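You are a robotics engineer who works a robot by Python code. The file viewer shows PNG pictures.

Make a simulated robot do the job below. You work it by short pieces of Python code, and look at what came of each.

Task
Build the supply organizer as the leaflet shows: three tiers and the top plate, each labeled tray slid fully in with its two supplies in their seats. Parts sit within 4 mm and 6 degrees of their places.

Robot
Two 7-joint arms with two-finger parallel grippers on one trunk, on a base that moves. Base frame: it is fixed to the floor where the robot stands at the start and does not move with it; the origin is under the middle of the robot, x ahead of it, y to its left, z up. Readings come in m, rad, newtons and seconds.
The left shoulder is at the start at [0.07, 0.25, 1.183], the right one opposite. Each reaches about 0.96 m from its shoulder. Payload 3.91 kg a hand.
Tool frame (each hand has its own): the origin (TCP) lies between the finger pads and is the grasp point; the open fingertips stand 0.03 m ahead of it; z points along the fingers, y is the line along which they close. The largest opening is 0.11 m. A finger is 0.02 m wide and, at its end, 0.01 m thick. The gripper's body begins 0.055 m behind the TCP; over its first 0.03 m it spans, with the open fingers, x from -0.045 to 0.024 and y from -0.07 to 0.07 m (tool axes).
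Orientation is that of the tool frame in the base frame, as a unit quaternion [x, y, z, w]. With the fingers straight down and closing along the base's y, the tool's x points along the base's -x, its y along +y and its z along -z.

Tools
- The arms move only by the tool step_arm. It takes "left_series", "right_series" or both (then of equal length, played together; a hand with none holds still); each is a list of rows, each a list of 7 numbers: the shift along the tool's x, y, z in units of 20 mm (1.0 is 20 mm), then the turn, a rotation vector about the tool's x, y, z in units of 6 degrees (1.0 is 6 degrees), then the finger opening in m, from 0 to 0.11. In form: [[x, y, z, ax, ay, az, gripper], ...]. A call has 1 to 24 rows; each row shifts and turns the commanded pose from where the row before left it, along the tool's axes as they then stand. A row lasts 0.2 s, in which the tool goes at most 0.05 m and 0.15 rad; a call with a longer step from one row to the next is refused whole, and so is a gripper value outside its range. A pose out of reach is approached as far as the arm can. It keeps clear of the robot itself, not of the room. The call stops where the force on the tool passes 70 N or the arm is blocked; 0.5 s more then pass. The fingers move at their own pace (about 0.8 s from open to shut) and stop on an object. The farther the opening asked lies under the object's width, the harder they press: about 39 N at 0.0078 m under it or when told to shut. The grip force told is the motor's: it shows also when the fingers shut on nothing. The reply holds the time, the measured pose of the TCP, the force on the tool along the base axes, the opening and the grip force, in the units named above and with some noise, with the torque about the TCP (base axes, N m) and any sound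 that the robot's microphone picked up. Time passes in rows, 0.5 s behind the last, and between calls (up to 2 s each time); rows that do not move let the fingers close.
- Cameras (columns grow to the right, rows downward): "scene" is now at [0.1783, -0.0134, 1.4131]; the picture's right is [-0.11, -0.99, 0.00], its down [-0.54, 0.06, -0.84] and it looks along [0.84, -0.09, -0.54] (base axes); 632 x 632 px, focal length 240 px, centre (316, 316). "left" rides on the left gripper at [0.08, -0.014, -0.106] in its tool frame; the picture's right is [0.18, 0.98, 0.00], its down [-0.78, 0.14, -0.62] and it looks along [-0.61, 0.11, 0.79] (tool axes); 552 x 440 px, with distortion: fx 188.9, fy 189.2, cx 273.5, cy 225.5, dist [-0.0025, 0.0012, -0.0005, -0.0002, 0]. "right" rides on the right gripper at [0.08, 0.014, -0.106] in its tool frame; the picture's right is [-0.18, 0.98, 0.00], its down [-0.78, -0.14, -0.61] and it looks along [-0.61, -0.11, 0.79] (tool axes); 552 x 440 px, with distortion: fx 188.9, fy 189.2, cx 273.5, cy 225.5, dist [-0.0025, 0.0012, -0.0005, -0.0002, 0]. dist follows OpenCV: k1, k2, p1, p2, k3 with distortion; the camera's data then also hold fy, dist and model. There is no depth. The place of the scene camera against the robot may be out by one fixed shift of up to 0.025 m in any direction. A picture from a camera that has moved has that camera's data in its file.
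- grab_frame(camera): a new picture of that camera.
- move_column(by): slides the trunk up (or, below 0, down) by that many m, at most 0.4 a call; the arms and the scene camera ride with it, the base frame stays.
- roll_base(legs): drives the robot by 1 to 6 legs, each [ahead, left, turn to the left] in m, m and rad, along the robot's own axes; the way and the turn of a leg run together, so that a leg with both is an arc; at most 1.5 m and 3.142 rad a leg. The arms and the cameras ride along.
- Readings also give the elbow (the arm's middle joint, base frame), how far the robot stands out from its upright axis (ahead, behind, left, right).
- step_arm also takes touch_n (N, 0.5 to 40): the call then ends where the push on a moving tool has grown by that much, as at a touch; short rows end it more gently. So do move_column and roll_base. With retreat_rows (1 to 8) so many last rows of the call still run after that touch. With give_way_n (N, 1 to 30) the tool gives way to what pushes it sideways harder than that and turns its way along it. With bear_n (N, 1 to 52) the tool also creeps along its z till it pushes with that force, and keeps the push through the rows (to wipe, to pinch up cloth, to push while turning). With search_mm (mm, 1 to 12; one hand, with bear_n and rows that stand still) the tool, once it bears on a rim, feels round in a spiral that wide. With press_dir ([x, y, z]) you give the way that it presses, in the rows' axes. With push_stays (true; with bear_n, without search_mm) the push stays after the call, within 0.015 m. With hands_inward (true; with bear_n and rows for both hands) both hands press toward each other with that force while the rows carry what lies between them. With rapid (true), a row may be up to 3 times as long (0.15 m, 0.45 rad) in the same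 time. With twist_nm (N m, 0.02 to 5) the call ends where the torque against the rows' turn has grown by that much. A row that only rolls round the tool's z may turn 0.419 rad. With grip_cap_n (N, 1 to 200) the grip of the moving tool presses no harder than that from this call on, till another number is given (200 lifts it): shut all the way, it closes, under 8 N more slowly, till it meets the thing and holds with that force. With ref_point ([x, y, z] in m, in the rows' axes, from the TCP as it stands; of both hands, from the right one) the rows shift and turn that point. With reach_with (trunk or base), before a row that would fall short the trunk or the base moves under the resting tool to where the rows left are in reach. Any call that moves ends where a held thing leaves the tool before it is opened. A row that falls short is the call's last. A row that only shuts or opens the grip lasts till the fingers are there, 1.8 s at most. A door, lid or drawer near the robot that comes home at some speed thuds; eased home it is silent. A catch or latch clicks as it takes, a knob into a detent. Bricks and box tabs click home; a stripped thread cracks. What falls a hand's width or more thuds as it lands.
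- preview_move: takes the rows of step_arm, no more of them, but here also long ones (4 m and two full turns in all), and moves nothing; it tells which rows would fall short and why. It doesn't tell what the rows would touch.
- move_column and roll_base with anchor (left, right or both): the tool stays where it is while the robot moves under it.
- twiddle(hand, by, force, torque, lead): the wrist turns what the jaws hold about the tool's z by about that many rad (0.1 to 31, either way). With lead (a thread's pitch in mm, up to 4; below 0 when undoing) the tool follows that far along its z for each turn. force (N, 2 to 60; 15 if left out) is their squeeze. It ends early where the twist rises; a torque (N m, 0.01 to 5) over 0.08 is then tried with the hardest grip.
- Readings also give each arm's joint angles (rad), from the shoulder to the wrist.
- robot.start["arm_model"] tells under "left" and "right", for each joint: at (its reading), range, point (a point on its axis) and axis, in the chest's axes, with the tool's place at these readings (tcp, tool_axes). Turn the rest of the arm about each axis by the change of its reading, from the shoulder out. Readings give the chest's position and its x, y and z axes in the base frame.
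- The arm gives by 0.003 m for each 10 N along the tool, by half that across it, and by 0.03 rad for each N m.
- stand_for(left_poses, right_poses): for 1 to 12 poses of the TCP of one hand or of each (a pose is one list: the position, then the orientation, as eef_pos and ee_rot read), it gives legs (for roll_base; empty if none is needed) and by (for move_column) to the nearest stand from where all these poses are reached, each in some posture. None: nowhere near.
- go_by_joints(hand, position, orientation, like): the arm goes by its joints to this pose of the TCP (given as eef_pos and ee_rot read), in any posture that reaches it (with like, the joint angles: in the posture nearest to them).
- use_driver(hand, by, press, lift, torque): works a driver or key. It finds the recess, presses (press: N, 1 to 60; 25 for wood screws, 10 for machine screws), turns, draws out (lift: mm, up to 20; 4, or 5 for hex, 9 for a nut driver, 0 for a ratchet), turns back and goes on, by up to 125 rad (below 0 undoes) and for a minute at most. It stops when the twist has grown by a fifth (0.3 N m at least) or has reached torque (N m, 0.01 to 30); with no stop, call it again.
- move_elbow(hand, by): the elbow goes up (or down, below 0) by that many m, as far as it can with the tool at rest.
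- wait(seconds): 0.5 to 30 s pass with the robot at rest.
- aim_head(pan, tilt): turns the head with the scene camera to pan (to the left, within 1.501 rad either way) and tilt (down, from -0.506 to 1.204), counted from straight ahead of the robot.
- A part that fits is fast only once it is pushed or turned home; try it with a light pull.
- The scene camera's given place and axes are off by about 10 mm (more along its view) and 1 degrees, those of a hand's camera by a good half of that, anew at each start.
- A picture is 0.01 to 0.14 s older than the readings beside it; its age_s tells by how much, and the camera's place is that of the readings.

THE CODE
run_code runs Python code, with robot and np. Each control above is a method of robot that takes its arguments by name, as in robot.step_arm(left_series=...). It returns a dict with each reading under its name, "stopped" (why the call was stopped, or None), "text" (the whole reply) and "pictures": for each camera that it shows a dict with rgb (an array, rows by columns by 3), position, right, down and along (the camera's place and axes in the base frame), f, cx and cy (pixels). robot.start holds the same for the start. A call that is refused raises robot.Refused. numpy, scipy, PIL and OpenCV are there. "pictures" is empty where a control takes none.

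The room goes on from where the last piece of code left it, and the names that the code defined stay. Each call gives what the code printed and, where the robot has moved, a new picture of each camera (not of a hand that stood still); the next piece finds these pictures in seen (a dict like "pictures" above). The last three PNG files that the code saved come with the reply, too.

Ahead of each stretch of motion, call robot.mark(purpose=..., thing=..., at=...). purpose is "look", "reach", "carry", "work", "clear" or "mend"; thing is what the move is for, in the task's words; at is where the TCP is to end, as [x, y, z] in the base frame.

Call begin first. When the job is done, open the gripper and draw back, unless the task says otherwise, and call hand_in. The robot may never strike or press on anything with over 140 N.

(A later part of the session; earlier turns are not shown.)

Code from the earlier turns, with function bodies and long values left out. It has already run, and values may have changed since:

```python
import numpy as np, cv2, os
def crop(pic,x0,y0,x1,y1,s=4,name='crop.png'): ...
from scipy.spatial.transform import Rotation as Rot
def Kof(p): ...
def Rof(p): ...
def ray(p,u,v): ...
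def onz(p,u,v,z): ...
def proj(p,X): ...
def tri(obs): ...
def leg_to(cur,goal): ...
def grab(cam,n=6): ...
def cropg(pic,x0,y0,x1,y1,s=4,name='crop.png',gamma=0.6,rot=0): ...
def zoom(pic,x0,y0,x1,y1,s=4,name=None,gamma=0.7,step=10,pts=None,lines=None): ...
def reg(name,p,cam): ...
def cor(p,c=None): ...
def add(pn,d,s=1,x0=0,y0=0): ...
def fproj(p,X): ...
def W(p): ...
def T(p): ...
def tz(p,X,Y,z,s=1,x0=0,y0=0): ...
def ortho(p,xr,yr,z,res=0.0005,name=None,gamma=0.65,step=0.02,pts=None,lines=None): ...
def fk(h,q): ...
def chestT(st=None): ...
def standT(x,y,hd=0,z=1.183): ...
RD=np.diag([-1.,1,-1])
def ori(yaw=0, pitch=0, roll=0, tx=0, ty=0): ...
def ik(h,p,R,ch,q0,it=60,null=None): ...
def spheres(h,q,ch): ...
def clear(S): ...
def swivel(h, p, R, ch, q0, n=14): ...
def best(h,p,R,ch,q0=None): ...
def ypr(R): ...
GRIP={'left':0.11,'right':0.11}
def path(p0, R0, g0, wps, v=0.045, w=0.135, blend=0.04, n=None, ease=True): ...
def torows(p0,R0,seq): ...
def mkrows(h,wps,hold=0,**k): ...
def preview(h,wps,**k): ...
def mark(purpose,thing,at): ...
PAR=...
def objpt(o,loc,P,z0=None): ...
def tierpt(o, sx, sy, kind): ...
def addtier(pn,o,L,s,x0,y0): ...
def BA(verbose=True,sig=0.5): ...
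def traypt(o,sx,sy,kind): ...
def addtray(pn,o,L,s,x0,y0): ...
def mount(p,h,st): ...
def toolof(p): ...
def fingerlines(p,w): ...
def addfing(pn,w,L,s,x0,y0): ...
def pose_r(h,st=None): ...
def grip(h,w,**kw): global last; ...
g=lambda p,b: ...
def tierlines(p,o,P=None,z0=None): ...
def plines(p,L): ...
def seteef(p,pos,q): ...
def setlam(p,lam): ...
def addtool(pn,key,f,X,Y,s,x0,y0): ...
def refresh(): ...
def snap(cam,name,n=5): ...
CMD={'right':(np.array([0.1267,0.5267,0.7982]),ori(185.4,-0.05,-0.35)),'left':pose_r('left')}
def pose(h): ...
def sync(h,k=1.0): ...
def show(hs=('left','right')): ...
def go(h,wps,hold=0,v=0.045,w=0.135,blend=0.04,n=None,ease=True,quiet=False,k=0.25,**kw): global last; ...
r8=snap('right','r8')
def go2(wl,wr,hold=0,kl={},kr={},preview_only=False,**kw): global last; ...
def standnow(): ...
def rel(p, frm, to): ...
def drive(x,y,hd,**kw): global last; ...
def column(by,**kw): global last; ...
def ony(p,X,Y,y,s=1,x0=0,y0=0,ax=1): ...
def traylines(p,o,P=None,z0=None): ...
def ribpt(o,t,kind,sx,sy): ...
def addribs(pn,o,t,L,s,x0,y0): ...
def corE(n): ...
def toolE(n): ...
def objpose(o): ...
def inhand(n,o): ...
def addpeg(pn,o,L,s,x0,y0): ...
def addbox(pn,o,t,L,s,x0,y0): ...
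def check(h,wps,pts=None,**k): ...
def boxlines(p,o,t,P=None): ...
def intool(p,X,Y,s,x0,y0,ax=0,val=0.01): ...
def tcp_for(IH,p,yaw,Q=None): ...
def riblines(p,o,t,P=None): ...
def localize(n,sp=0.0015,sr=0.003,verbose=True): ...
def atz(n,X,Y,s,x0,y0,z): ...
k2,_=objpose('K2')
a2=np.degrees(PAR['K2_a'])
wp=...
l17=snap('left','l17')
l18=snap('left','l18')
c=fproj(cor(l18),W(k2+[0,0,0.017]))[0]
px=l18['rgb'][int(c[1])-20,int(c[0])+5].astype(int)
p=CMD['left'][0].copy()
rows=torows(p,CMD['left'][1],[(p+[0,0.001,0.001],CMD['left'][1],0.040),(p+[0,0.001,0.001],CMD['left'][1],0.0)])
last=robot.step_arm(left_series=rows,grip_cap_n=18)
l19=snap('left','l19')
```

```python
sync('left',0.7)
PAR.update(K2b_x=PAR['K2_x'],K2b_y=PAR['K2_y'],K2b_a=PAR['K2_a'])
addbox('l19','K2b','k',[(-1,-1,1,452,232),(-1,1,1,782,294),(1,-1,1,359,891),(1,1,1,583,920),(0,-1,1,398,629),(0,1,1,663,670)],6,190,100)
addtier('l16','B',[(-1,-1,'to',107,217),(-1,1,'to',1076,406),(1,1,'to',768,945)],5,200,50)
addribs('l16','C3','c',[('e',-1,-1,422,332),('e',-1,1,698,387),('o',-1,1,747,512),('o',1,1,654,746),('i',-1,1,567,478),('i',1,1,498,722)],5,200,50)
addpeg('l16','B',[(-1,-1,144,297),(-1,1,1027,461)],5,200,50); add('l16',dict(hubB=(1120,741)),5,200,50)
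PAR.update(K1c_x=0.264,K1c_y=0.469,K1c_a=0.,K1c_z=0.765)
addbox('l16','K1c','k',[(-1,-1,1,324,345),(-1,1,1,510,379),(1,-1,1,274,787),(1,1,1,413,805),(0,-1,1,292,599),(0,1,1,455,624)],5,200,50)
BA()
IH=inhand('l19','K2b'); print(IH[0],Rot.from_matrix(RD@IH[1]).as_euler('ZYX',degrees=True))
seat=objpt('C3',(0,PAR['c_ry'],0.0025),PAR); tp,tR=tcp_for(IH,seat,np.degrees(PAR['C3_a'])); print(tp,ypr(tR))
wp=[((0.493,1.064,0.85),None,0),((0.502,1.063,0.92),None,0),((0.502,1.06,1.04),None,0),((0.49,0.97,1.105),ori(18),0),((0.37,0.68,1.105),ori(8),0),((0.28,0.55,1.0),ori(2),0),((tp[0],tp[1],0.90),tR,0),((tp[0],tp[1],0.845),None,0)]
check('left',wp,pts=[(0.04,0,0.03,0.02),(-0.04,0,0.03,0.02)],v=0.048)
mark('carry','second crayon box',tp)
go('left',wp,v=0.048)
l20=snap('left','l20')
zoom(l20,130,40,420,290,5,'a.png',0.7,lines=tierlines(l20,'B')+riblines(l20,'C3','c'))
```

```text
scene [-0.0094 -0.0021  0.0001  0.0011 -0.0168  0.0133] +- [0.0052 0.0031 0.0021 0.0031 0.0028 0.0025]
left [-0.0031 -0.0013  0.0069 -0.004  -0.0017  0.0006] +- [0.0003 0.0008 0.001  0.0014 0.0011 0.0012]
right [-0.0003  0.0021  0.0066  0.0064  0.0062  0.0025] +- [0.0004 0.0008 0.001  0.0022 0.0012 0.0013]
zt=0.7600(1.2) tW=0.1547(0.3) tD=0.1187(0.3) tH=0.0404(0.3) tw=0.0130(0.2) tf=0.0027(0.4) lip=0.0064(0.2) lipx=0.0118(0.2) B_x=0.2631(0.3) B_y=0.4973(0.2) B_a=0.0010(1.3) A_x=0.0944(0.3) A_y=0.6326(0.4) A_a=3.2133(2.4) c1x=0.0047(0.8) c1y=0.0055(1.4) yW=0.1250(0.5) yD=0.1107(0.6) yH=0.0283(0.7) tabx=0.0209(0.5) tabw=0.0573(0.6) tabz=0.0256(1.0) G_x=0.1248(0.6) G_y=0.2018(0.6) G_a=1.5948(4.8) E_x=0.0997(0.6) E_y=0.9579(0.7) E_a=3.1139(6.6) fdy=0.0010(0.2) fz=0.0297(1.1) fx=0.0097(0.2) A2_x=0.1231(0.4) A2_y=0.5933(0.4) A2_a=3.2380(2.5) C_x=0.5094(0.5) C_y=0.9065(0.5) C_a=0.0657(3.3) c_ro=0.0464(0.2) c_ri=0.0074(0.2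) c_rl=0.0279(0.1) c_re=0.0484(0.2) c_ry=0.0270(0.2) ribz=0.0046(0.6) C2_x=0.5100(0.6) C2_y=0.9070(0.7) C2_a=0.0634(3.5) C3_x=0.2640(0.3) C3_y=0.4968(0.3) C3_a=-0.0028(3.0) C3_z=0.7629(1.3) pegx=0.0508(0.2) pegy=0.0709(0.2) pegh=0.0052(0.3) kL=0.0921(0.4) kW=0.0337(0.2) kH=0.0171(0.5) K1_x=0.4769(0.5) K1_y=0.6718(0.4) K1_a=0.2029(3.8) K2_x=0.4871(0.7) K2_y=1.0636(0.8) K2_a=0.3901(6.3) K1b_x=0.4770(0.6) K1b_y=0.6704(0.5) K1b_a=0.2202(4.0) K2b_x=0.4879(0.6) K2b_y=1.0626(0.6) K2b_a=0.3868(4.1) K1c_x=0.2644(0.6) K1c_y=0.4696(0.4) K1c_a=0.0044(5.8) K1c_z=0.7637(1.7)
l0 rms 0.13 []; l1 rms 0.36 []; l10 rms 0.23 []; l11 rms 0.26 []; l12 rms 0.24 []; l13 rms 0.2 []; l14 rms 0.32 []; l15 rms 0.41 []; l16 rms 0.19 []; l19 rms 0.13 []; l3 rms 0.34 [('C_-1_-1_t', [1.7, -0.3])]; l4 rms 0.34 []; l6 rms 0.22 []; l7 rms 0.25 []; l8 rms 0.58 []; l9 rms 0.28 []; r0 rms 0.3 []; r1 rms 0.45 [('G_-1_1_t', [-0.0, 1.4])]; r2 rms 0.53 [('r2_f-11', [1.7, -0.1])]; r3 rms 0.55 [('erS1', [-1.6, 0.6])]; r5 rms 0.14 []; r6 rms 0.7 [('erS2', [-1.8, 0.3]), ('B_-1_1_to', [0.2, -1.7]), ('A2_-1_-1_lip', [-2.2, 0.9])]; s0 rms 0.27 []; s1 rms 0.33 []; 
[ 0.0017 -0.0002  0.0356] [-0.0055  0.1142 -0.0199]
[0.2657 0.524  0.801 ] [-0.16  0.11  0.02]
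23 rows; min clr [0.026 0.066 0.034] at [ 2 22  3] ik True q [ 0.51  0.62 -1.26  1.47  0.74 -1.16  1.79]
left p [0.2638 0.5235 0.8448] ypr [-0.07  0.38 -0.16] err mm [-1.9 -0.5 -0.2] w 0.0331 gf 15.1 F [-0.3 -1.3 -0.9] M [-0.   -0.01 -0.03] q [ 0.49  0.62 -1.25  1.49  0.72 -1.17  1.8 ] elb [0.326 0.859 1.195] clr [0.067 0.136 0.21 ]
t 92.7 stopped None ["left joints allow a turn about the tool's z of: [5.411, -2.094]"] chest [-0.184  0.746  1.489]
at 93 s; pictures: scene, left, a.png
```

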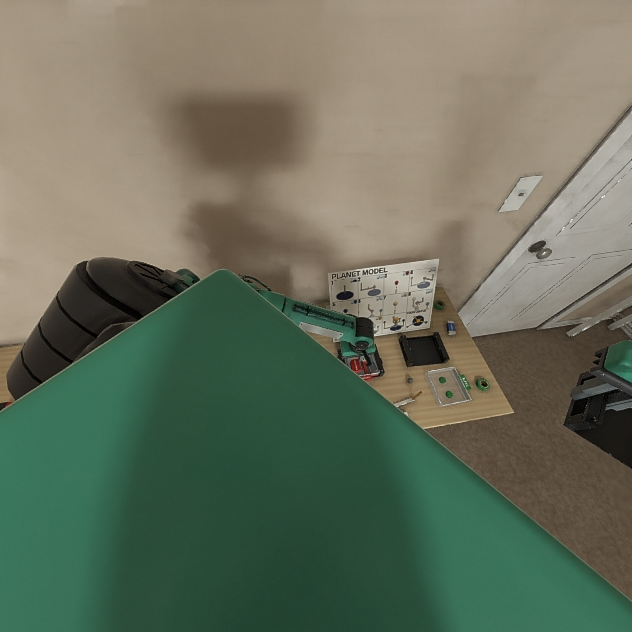

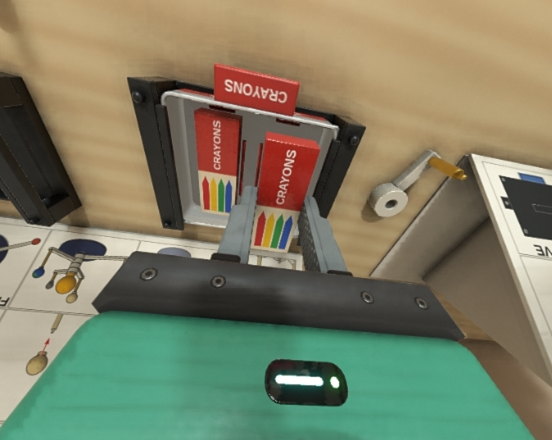

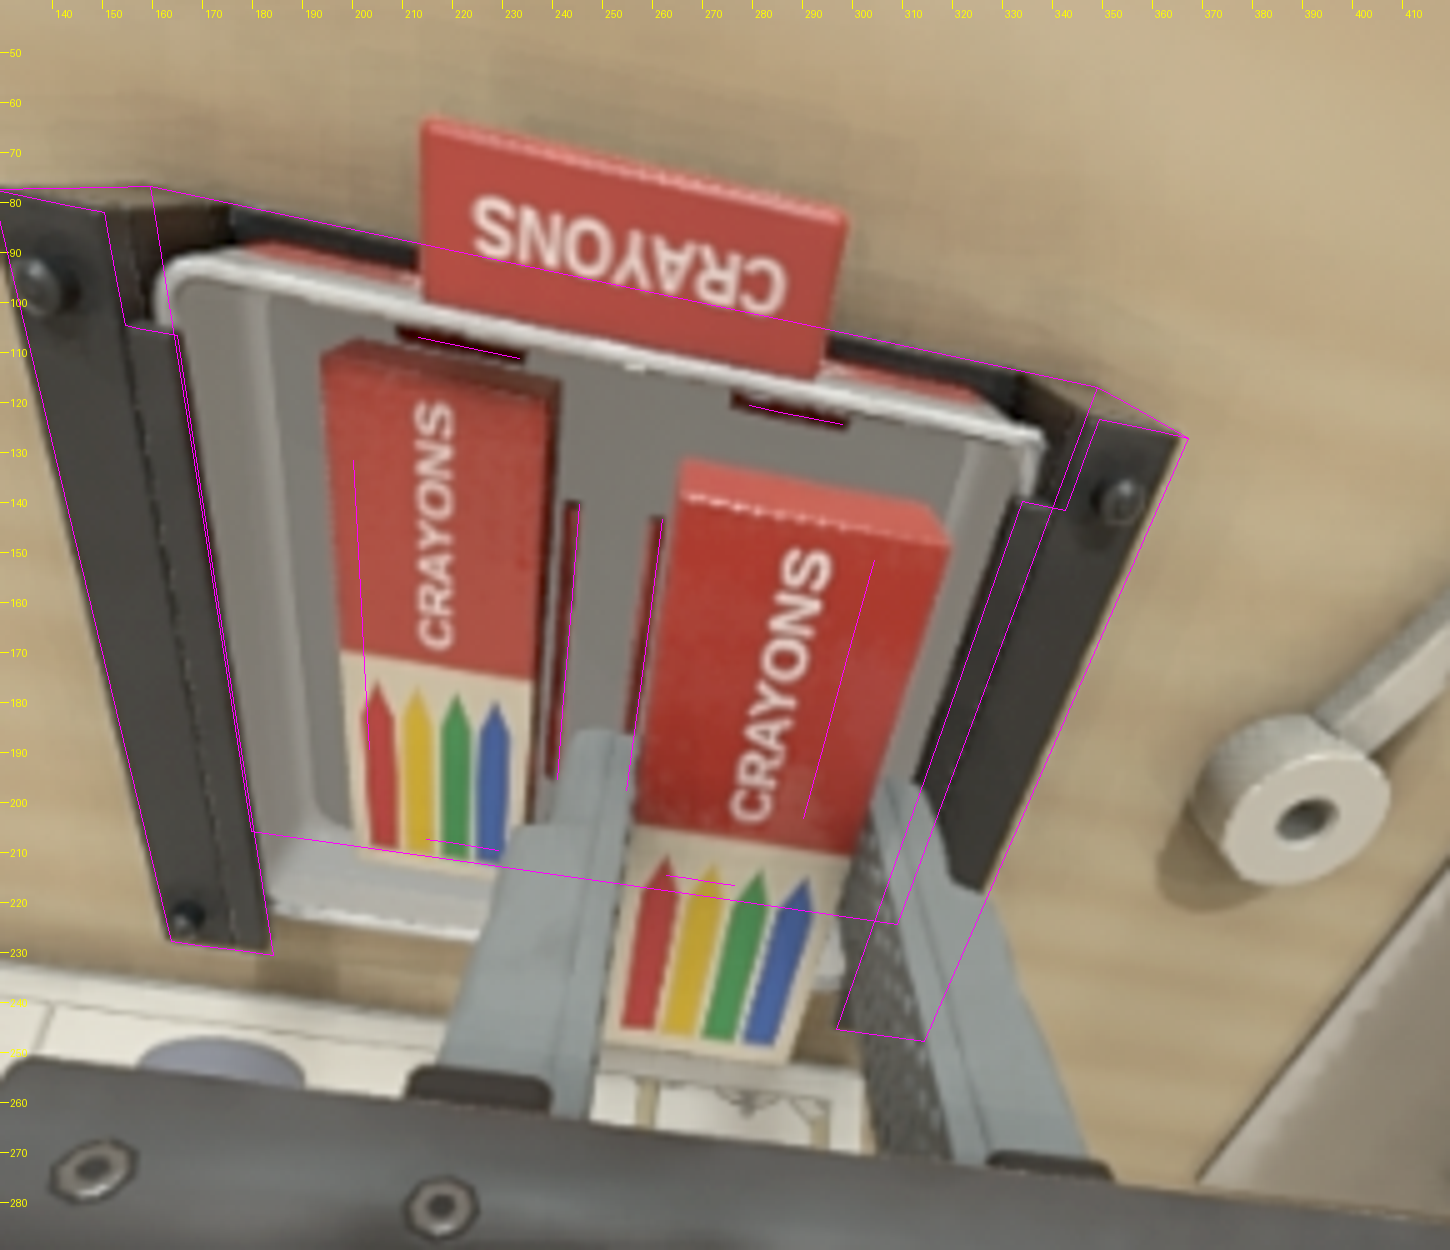

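```python
go('left',[((0.2662,0.5237,0.812),tR,0)],v=0.02,k=0)
e=pose_r('left')[0]-np.array([0.2656,0.5236,0]); c=CMD['left'][0]
go('left',[((c[0]-0.7*e[0],c[1]-0.7*e[1],0.807),None,0),((c[0]-0.7*e[0],c[1]-0.7*e[1],0.7975),None,0)],v=0.003,blend=0.001,ease=False,touch_n=3)
l21=snap('left','l21')
zoom(l21,130,60,420,290,5,'a.png',0.7,lines=riblines(l21,'C3','c'))
```

```text
left p [0.2655 0.5255 0.812 ] ypr [-0.07  0.32 -0.06] err mm [-0.7  1.8  0. ] w 0.0331 gf 14.9 F [ 0.5 -0.4  0.1] M [-0.01  0.   -0.01] q [ 0.48  0.58 -1.25  1.38  0.71 -1.1   1.76] elb [0.312 0.849 1.184] clr [0.055 0.117 0.223]
t 94.4 stopped None ["left joints allow a turn about the tool's z of: [5.236, -2.094]"] chest [-0.185  0.746  1.489]
left p [0.2674 0.5229 0.8009] ypr [-0.07  0.16 -0.03] err mm [1.2 0.5 3.4] w 0.0331 gf 15.1 F [ 0.3  1.3 -0.8] M [-0.    0.02 -0.02] q [ 0.47  0.56 -1.25  1.34  0.71 -1.08  1.75] elb [0.305 0.842 1.185] clr [0.054 0.112 0.228]
t 96.0 stopped stopped in row 5 (left hand): the force on the tool changed by as much as was asked; the commanded pose now lies on the row's line, as far along as the tool got ["left joints allow a turn about the tool's z of: [5.236, -2.094]", "stopped in row 5 (left hand): the force on the tool changed by as much as was asked; the commanded pose now lies on the row's line, as far along as the tool got"] chest [-0.184  0.746  1.489]
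at 96 s; pictures: scene, left, a.png
```

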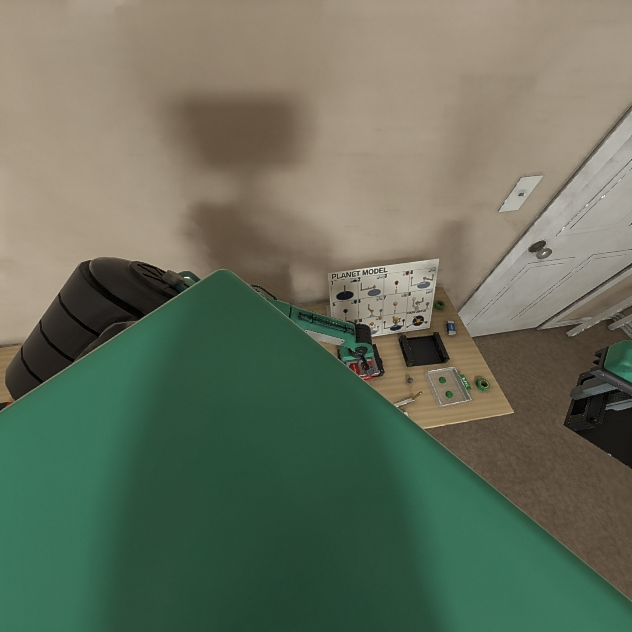

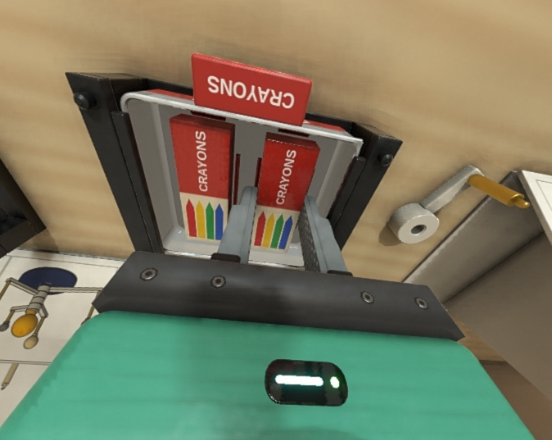

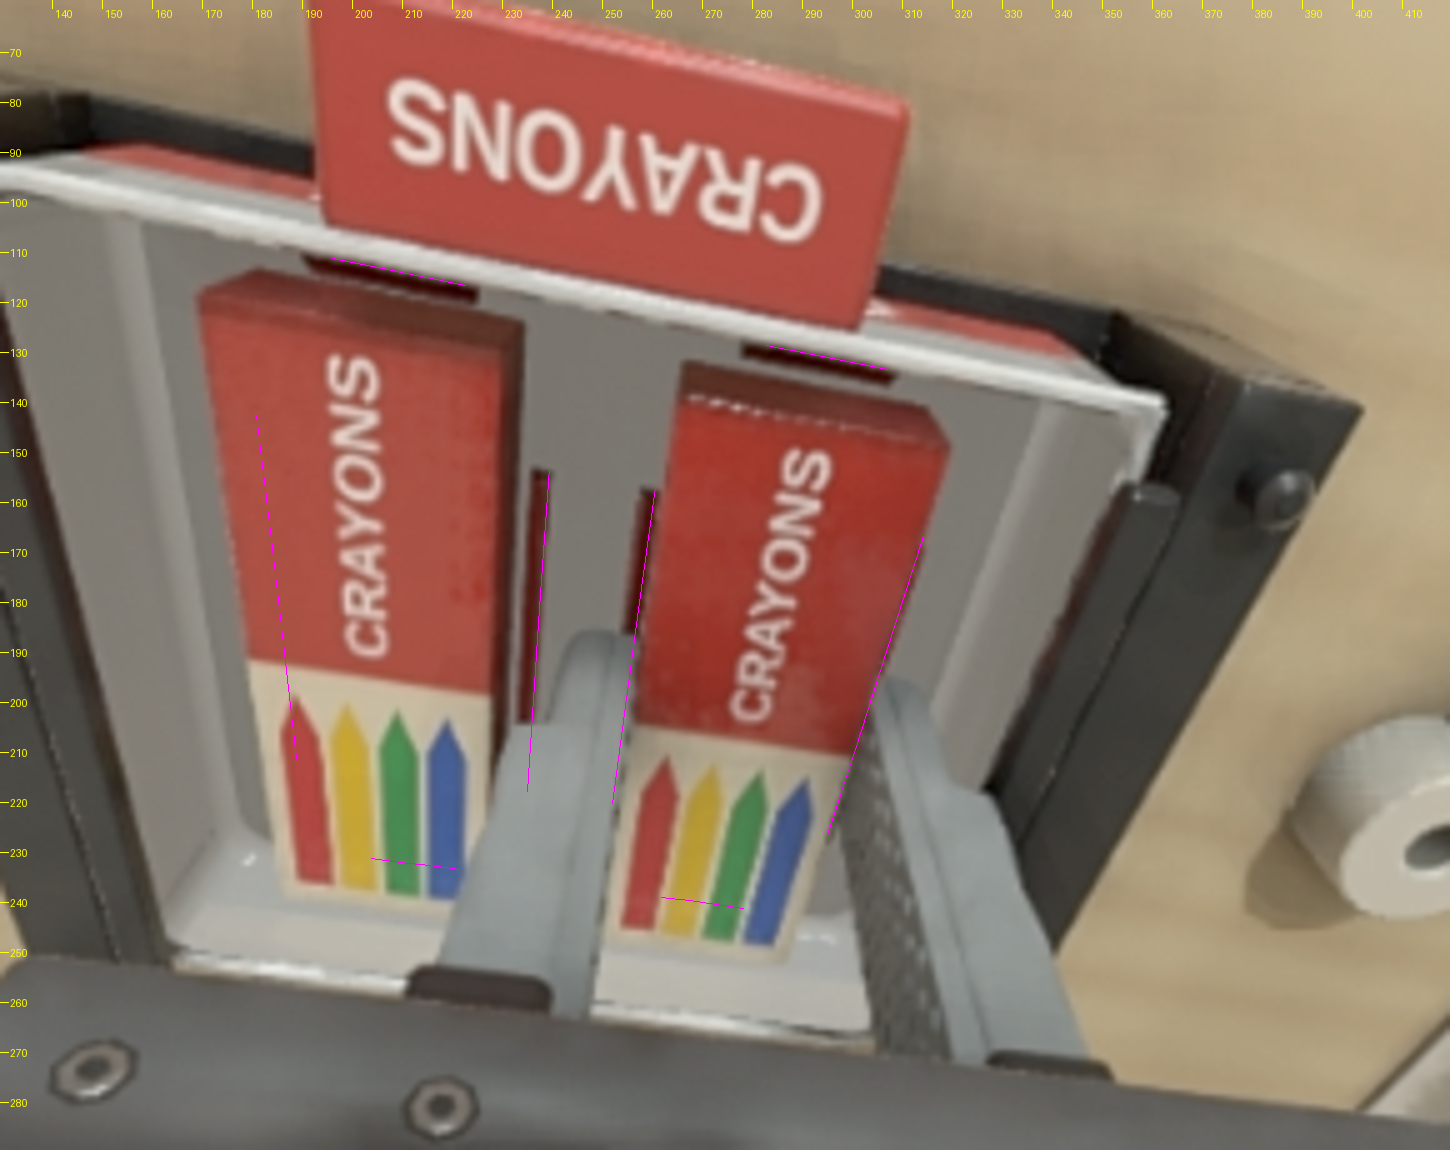

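```python
mark('clear','second crayon box',(0.266,0.523,0.88))
grip('left',0.0375)
p=CMD['left'][0].copy()
go('left',[((p[0]-0.0005,p[1]-0.0003,0.83),None,0.0375),((p[0]-0.002,p[1]-0.002,0.89),None,0.04)],v=0.035)
l22=snap('left','l22')
zoom(l22,150,50,400,260,5,'a.png',0.7,lines=riblines(l22,'C3','c'))
```

```text
left p [0.2677 0.5226 0.8011] ypr [-0.07  0.16 -0.03] err mm [ 0.2 -0.2  0.2] w 0.0374 gf 0.1 F [-0.1  0.1  0.1] M [ 0.01 -0.   -0.02] q [ 0.47  0.56 -1.24  1.34  0.71 -1.09  1.74] elb [0.305 0.842 1.185] clr [0.054 0.112 0.228]
  meanF [-0.06 -0.06  0.19]
t 97.0 stopped None ["left joints allow a turn about the tool's z of: [5.236, -2.094]"] chest [-0.184  0.746  1.489]
left p [0.2622 0.5207 0.8906] ypr [-0.07  0.16 -0.03] err mm [-3.2 -0.2  0.6] w 0.0417 gf 0.1 F [ 0.  -0.7  0.8] M [-0.01  0.03  0.04] q [ 0.52  0.66 -1.21  1.61  0.74 -1.27  1.83] elb [0.338 0.866 1.205] clr [0.087 0.159 0.198]
t 98.5 stopped None ["left joints allow a turn about the tool's z of: [5.411, -2.094]"] chest [-0.184  0.746  1.489]
at 99 s; pictures: scene, left, a.png
```

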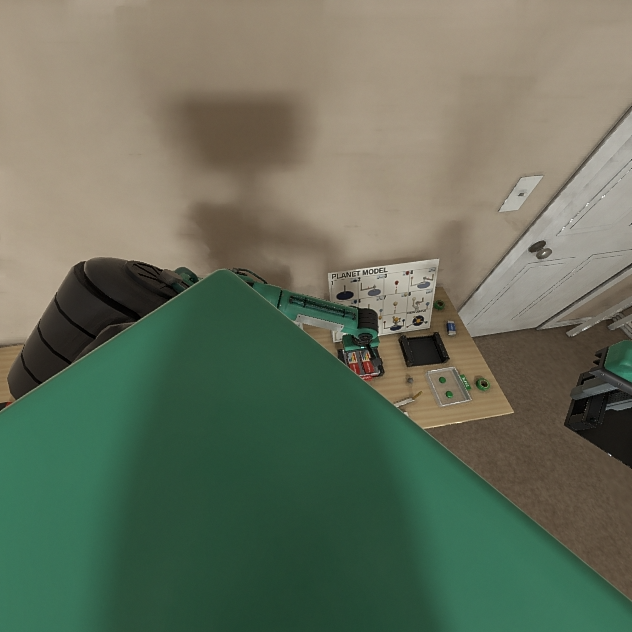

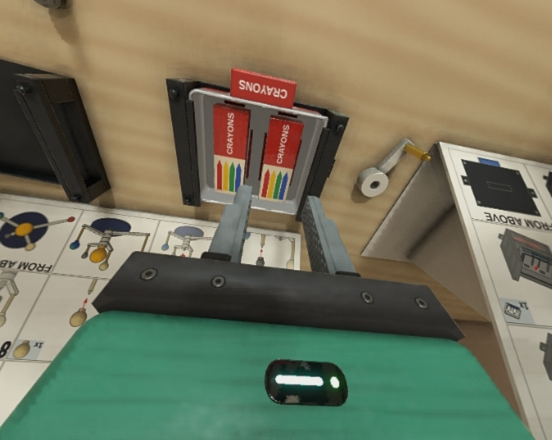

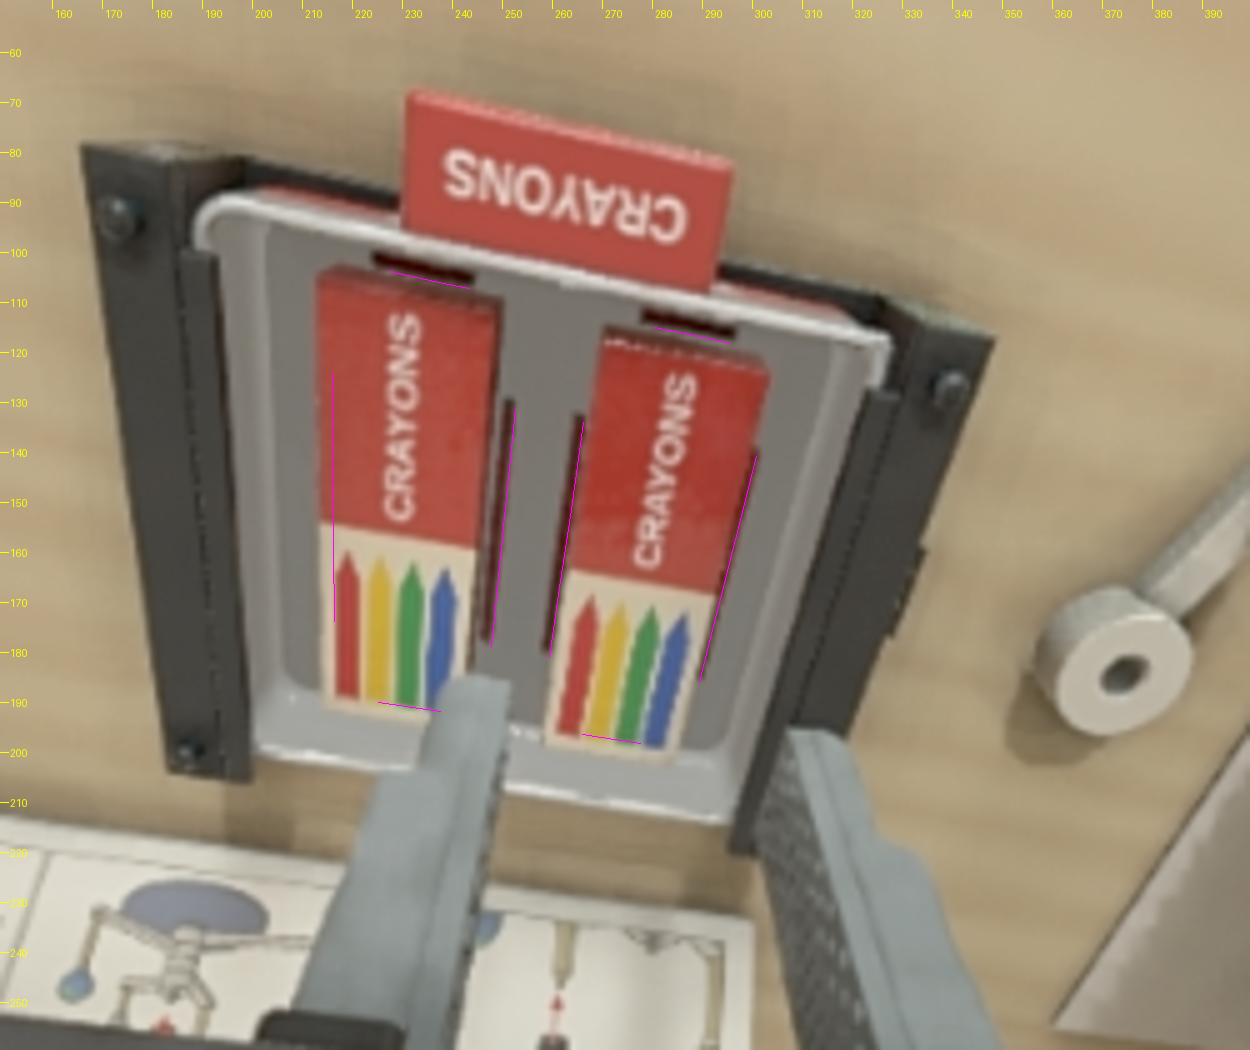

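```python
CMD['left']=(CMD['left'][0]+[0.0008,0,0],CMD['left'][1])
ST3=(-0.22,0.47,0)
pl=rel((0.11,0.94,1.165),ST3,standnow()); print(pl)
wp=[((0.27,0.56,1.02),ori(10),0.045),((0.33,0.67,1.13),ori(25),0.045),(pl,ori(36),0.045)]
check('left',wp)
mark('clear','organizer, hand clear for the drive',pl); go('left',wp)
mark('carry','second tier',(0.263,0.565,0.84))
drive(*ST3)
if not last['stopped']:
    column(-0.215)
    last=robot.aim_head(pan=0.0,tilt=0.95)
```

```text
[0.387  0.7857 1.165 ]
11 rows; min clr [0.075 0.145 0.14 ] at [ 6  0 10] ik True q [ 0.37  1.75 -0.92  2.26  1.34 -1.05  2.17]
left p [0.3865 0.7856 1.1664] ypr [36.03 -0.05 -0.25] err mm [-0.5 -0.   1.4] w 0.0454 gf 0.0 F [ 0.8 -0.3  0. ] M [-0.01 -0.01 -0.02] q [ 0.38  1.76 -0.93  2.27  1.34 -1.04  2.17] elb [0.353 1.105 1.548] clr [0.185 0.265 0.144]
t 101.9 stopped None ["left joints allow a turn about the tool's z of: [5.236, -0.698]"] chest [-0.185  0.747  1.487]
leg [ 0.095 -0.278  0.9  ]
stand [-0.224  0.473 -0.166]
left p [0.1068 0.9401 1.1657] ypr [87.31 -0.13 -0.09] err mm [-0.  0.  0.] w 0.0454 gf 0.0 F [0.5 0.1 0.6] M [-0.   -0.03 -0.02] q [ 0.38  1.76 -0.93  2.27  1.34 -1.04  2.17] elb [-0.162  1.113  1.549] clr [0.27  0.534 0.411]
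right p [0.2824 0.2689 1.2549] ypr [ 0.76 -0.03 -0.16] err mm [0. 0. 0.] w 0.0191 gf 38.7 F [ 0.3  0.6 -1. ] M [ 0.04  0.   -0.01] q [ 1.13  0.8  -1.15  2.04  1.34 -1.78  1.13] elb [ 0.112 -0.056  1.373] clr [0.46  0.356 0.259]
t 104.8 stopped None [] chest [-0.22   0.471  1.487]
left p [0.1068 0.9385 0.9516] ypr [87.31 -0.13 -0.09] err mm [0. 0. 0.] w 0.0454 gf 0.1 F [-0.8  0.7 -0.1] M [ 0.04  0.01 -0.04] q [ 0.38  1.76 -0.94  2.27  1.34 -1.04  2.17] elb [-0.162  1.115  1.334] clr [0.15  0.448 0.41 ]
right p [0.282  0.2672 1.0405] ypr [ 0.76 -0.1  -0.06] err mm [0. 0. 0.] w 0.0191 gf 39.2 F [-0.7 -0.3 -1.4] M [ 0.06 -0.01  0.01] q [ 1.13  0.8  -1.16  2.04  1.34 -1.78  1.13] elb [ 0.112 -0.055  1.158] clr [0.364 0.219 0.258]
t 108.2 stopped None [] chest [-0.22   0.47   1.274]
at 110 s; pictures: scene, right, left
```

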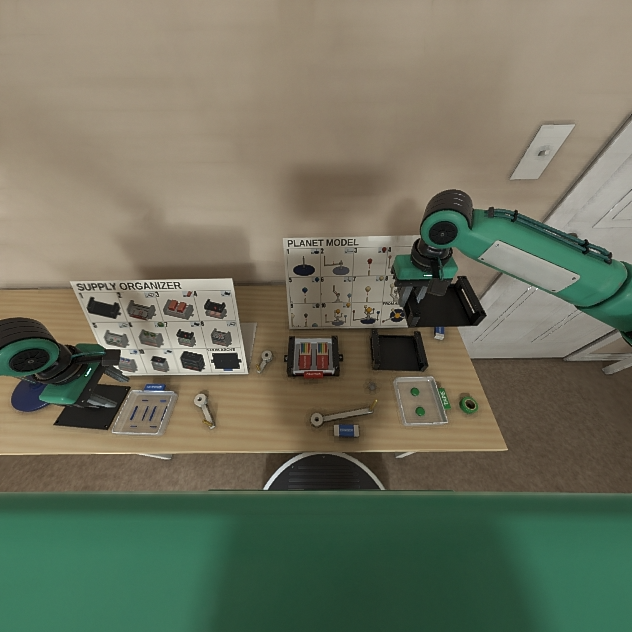

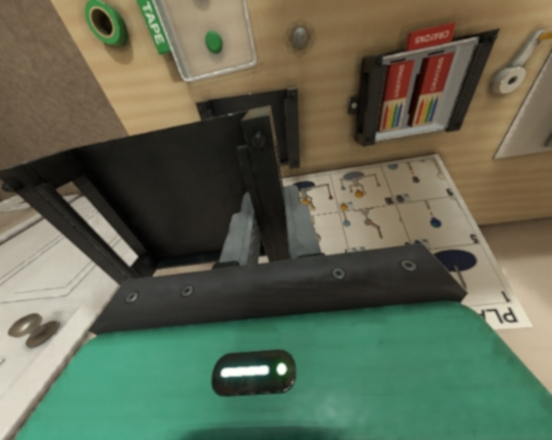

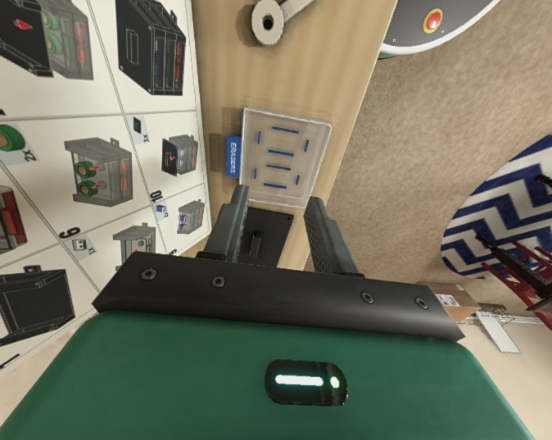

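```python
r10=snap('right','r10'); l23=snap('left','l23'); s5=snap('scene','s5')
zoom(r8,0,90,310,290,5,'a.png',0.45); zoom(r10,0,90,310,290,5,'b.png',0.45); zoom(r8,100,0,552,100,3.6,'c.png',0.45)
```

```text
at 110 s; pictures: a.png, b.png, c.png
```

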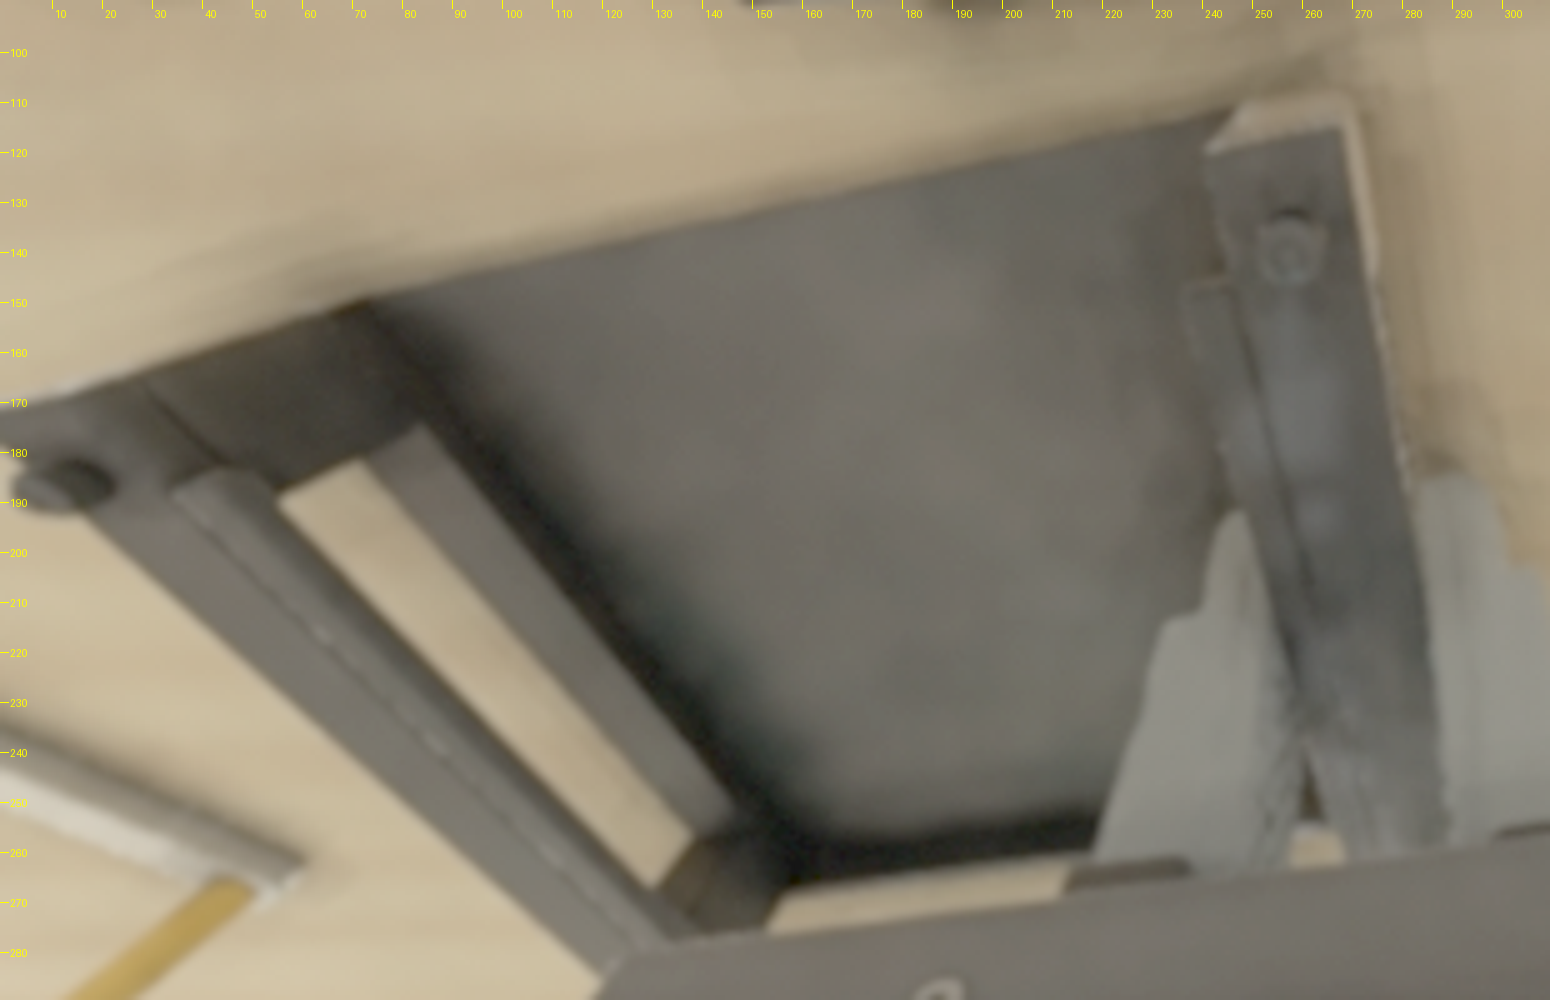

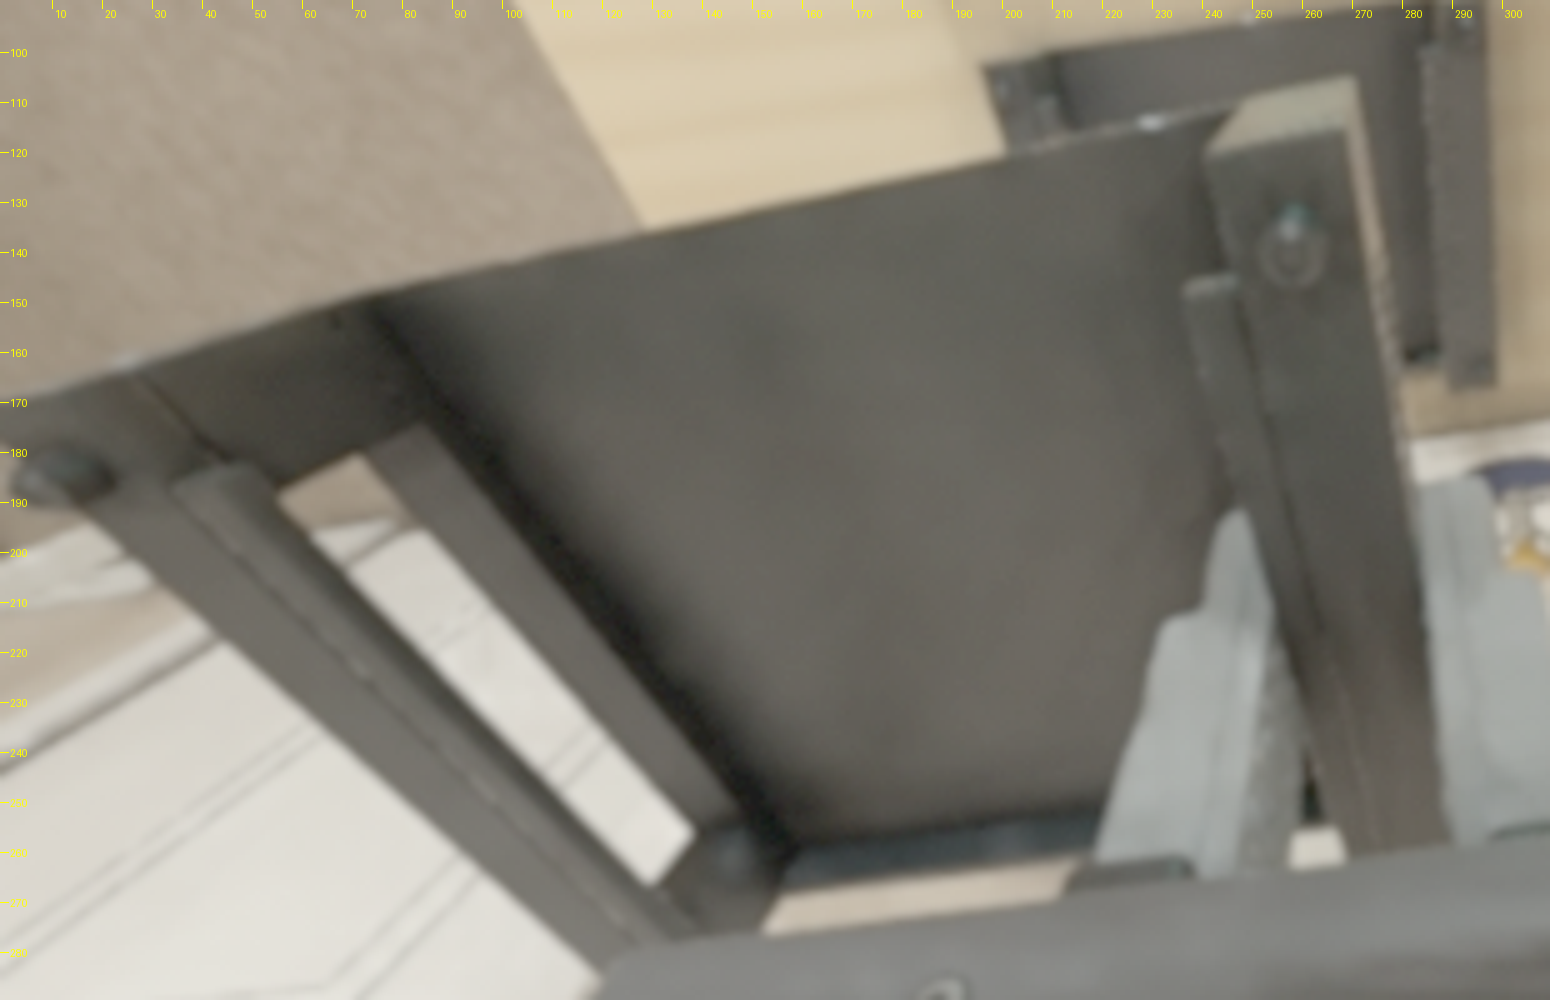

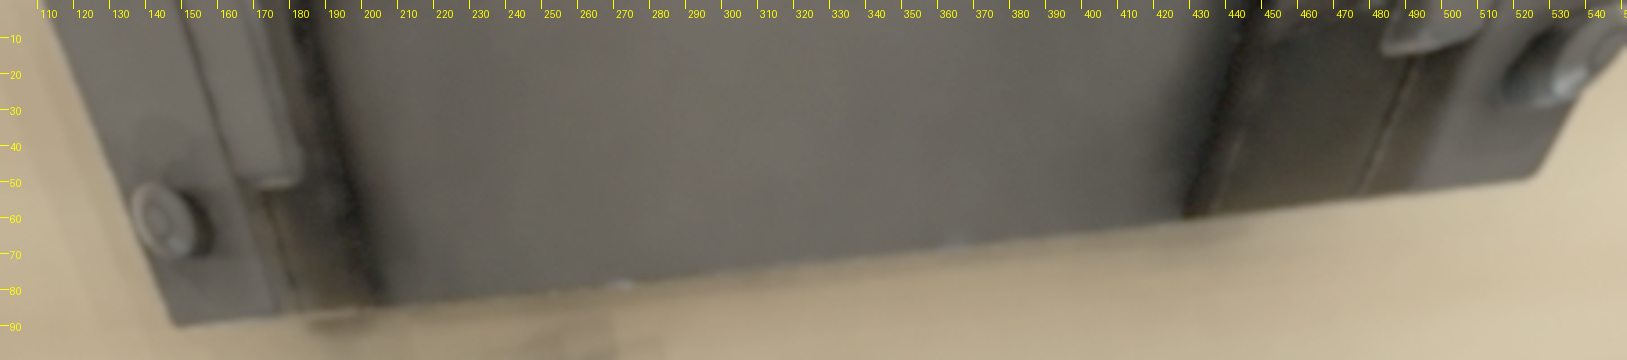

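```python
PAR.update(A3_x=PAR['A2_x'],A3_y=PAR['A2_y'],A3_a=PAR['A2_a'])
addtier('r8','A3',[(-1,1,'to',1343,124),(-1,1,'ti',1203,154),(-1,1,'bo',1353,79),(-1,1,'lip',1184,293),(-1,-1,'fi',370,299),(-1,-1,'lip',217,468)],5,0,90)
addpeg('r8','A3',[(-1,1,1289,258),(-1,-1,38,491)],5,0,90)
addtier('r8','B',[(-1,1,'to',175,328),(-1,-1,'to',1535,178),(-1,-1,'fi',1185,220)],3.6,100,0); addpeg('r8','B',[(-1,1,158,218)],3.6,100,0)
BA()
IHA=inhand('r8','A3'); print(IHA[0],Rot.from_matrix(RD@IHA[1]).as_euler('ZYX',degrees=True))
bp,_=objpose('B'); tp,tR=tcp_for(IHA,bp+[0,0,PAR['tH']],np.degrees(PAR['B_a'])); print(tp,ypr(tR))
wp=[((tp[0]-0.005,tp[1]-0.06,0.93),tR,0),((tp[0],tp[1],0.885),None,0),((tp[0],tp[1],tp[2]+0.016),None,0)]
check('right',wp)
mark('carry','second tier',tp)
go('right',wp,blend=0.03,hold=2)
r11=snap('right','r11')
PAR2=dict(PAR)
def heldlines(p,IH,fn):
    t,R=toolof(p); c=t+R@IH[0]; Q=R@IH[1]; P=dict(PAR); P.update(H_x=c[0],H_y=c[1],H_z=c[2],H_a=np.arctan2(Q[1,0],Q[0,0])); return fn(p,'H',P)
zoom(r11,0,70,310,290,5,'a.png',0.45); zoom(r11,0,70,310,290,5,'b.png',0.45,lines=tierlines(r11,'B')+heldlines(r11,IHA,tierlines))
```

```text
scene [-0.0093 -0.0021  0.0001  0.0012 -0.0169  0.0132] +- [0.0051 0.0031 0.0021 0.0031 0.0028 0.0025]
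left [-0.003  -0.0012  0.0069 -0.0036 -0.0017  0.0005] +- [0.0003 0.0008 0.001  0.0014 0.001  0.0011]
right [0.     0.002  0.0068 0.0062 0.0055 0.0018] +- [0.0004 0.0008 0.001  0.0019 0.0011 0.0012]
zt=0.7600(1.2) tW=0.1546(0.3) tD=0.1187(0.3) tH=0.0404(0.3) tw=0.0131(0.1) tf=0.0027(0.4) lip=0.0063(0.2) lipx=0.0118(0.1) B_x=0.2631(0.3) B_y=0.4973(0.2) B_a=0.0010(1.3) A_x=0.0944(0.3) A_y=0.6325(0.4) A_a=3.2135(2.4) c1x=0.0048(0.8) c1y=0.0053(1.4) yW=0.1250(0.5) yD=0.1106(0.6) yH=0.0284(0.7) tabx=0.0209(0.5) tabw=0.0572(0.6) tabz=0.0257(1.0) G_x=0.1249(0.6) G_y=0.2018(0.6) G_a=1.5951(4.8) E_x=0.0997(0.6) E_y=0.9579(0.7) E_a=3.1140(6.6) fdy=0.0010(0.2) fz=0.0296(1.1) fx=0.0097(0.2) A2_x=0.1231(0.4) A2_y=0.5933(0.4) A2_a=3.2380(2.5) C_x=0.5095(0.5) C_y=0.9066(0.5) C_a=0.0658(3.3) c_ro=0.0464(0.2) c_ri=0.0074(0.2) c_rl=0.0279(0.1) c_re=0.0483(0.2) c_ry=0.0270(0.2) ribz=0.0048(0.5) C2_x=0.5101(0.6) C2_y=0.9070(0.7) C2_a=0.0635(3.5) C3_x=0.2641(0.3) C3_y=0.4969(0.3) C3_a=-0.0030(3.0) C3_z=0.7629(1.3) pegx=0.0506(0.2) pegy=0.0709(0.2) pegh=0.0056(0.2) kL=0.0921(0.4) kW=0.0337(0.2) kH=0.0172(0.5) K1_x=0.4769(0.5) K1_y=0.6719(0.4) K1_a=0.2029(3.8) K2_x=0.4871(0.7) K2_y=1.0637(0.8) K2_a=0.3901(6.3) K1b_x=0.4770(0.6) K1b_y=0.6704(0.5) K1b_a=0.2202(4.0) K2b_x=0.4880(0.6) K2b_y=1.0627(0.6) K2b_a=0.3868(4.1) K1c_x=0.2645(0.6) K1c_y=0.4697(0.4) K1c_a=0.0045(5.8) K1c_z=0.7637(1.7) A3_x=0.1238(0.3) A3_y=0.5948(0.4) A3_a=3.2345(2.5)
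l0 rms 0.12 []; l1 rms 0.36 []; l10 rms 0.23 []; l11 rms 0.26 []; l12 rms 0.24 []; l13 rms 0.19 []; l14 rms 0.32 []; l15 rms 0.42 []; l16 rms 0.21 []; l19 rms 0.13 []; l3 rms 0.34 [('C_-1_-1_t', [1.7, -0.3])]; l4 rms 0.35 []; l6 rms 0.22 []; l7 rms 0.24 []; l8 rms 0.71 [('B_peg_-1_1', [1.8, 0.2])]; l9 rms 0.29 []; r0 rms 0.29 []; r1 rms 0.45 [('G_-1_1_t', [-0.0, 1.4])]; r2 rms 0.53 [('r2_f-11', [1.7, -0.0])]; r3 rms 0.56 [('erS1', [-1.8, 0.6])]; r5 rms 0.14 []; r6 rms 0.71 [('erS2', [-1.8, 0.4]), ('B_-1_1_to', [0.0, -1.7]), ('A2_-1_-1_lip', [-2.2, 0.9])]; r8 rms 0.86 [('B_peg_-1_1', [1.8, 0.5]), ('A3_-1_-1_fi', [-1.7, -1.9]), ('A3_-1_-1_lip', [-0.1, 1.6])]; s0 rms 0.27 []; s1 rms 0.33 []; 
[ 0.0026 -0.0679  0.0395] [-0.0228 -0.1651  0.2321]
[0.2658 0.5654 0.8396] [ 0.08 -0.17 -0.23]
10 rows; min clr [0.052 0.118 0.256] at [9 9 0] ik True q [ 0.98  0.08 -1.45  1.49  0.98 -1.59  1.37]
right p [0.2663 0.5654 0.8534] ypr [ 0.25  0.13 -0.19] err mm [ 0.6 -0.  -2.2] w 0.0191 gf 39.0 F [ 0.3  0.2 -1.7] M [ 0.07 -0.01  0.03] q [ 0.97  0.08 -1.45  1.52  0.96 -1.59  1.38] elb [0.177 0.202 1.05 ] clr [0.053 0.141 0.274]
  meanF [ 0.17 -0.07 -1.29]
t 112.3 stopped None ["right joints allow a turn about the tool's z of: [2.094, -4.538]"] chest [-0.22   0.472  1.273]
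at 112 s; pictures: scene, right, a.png, b.png
```

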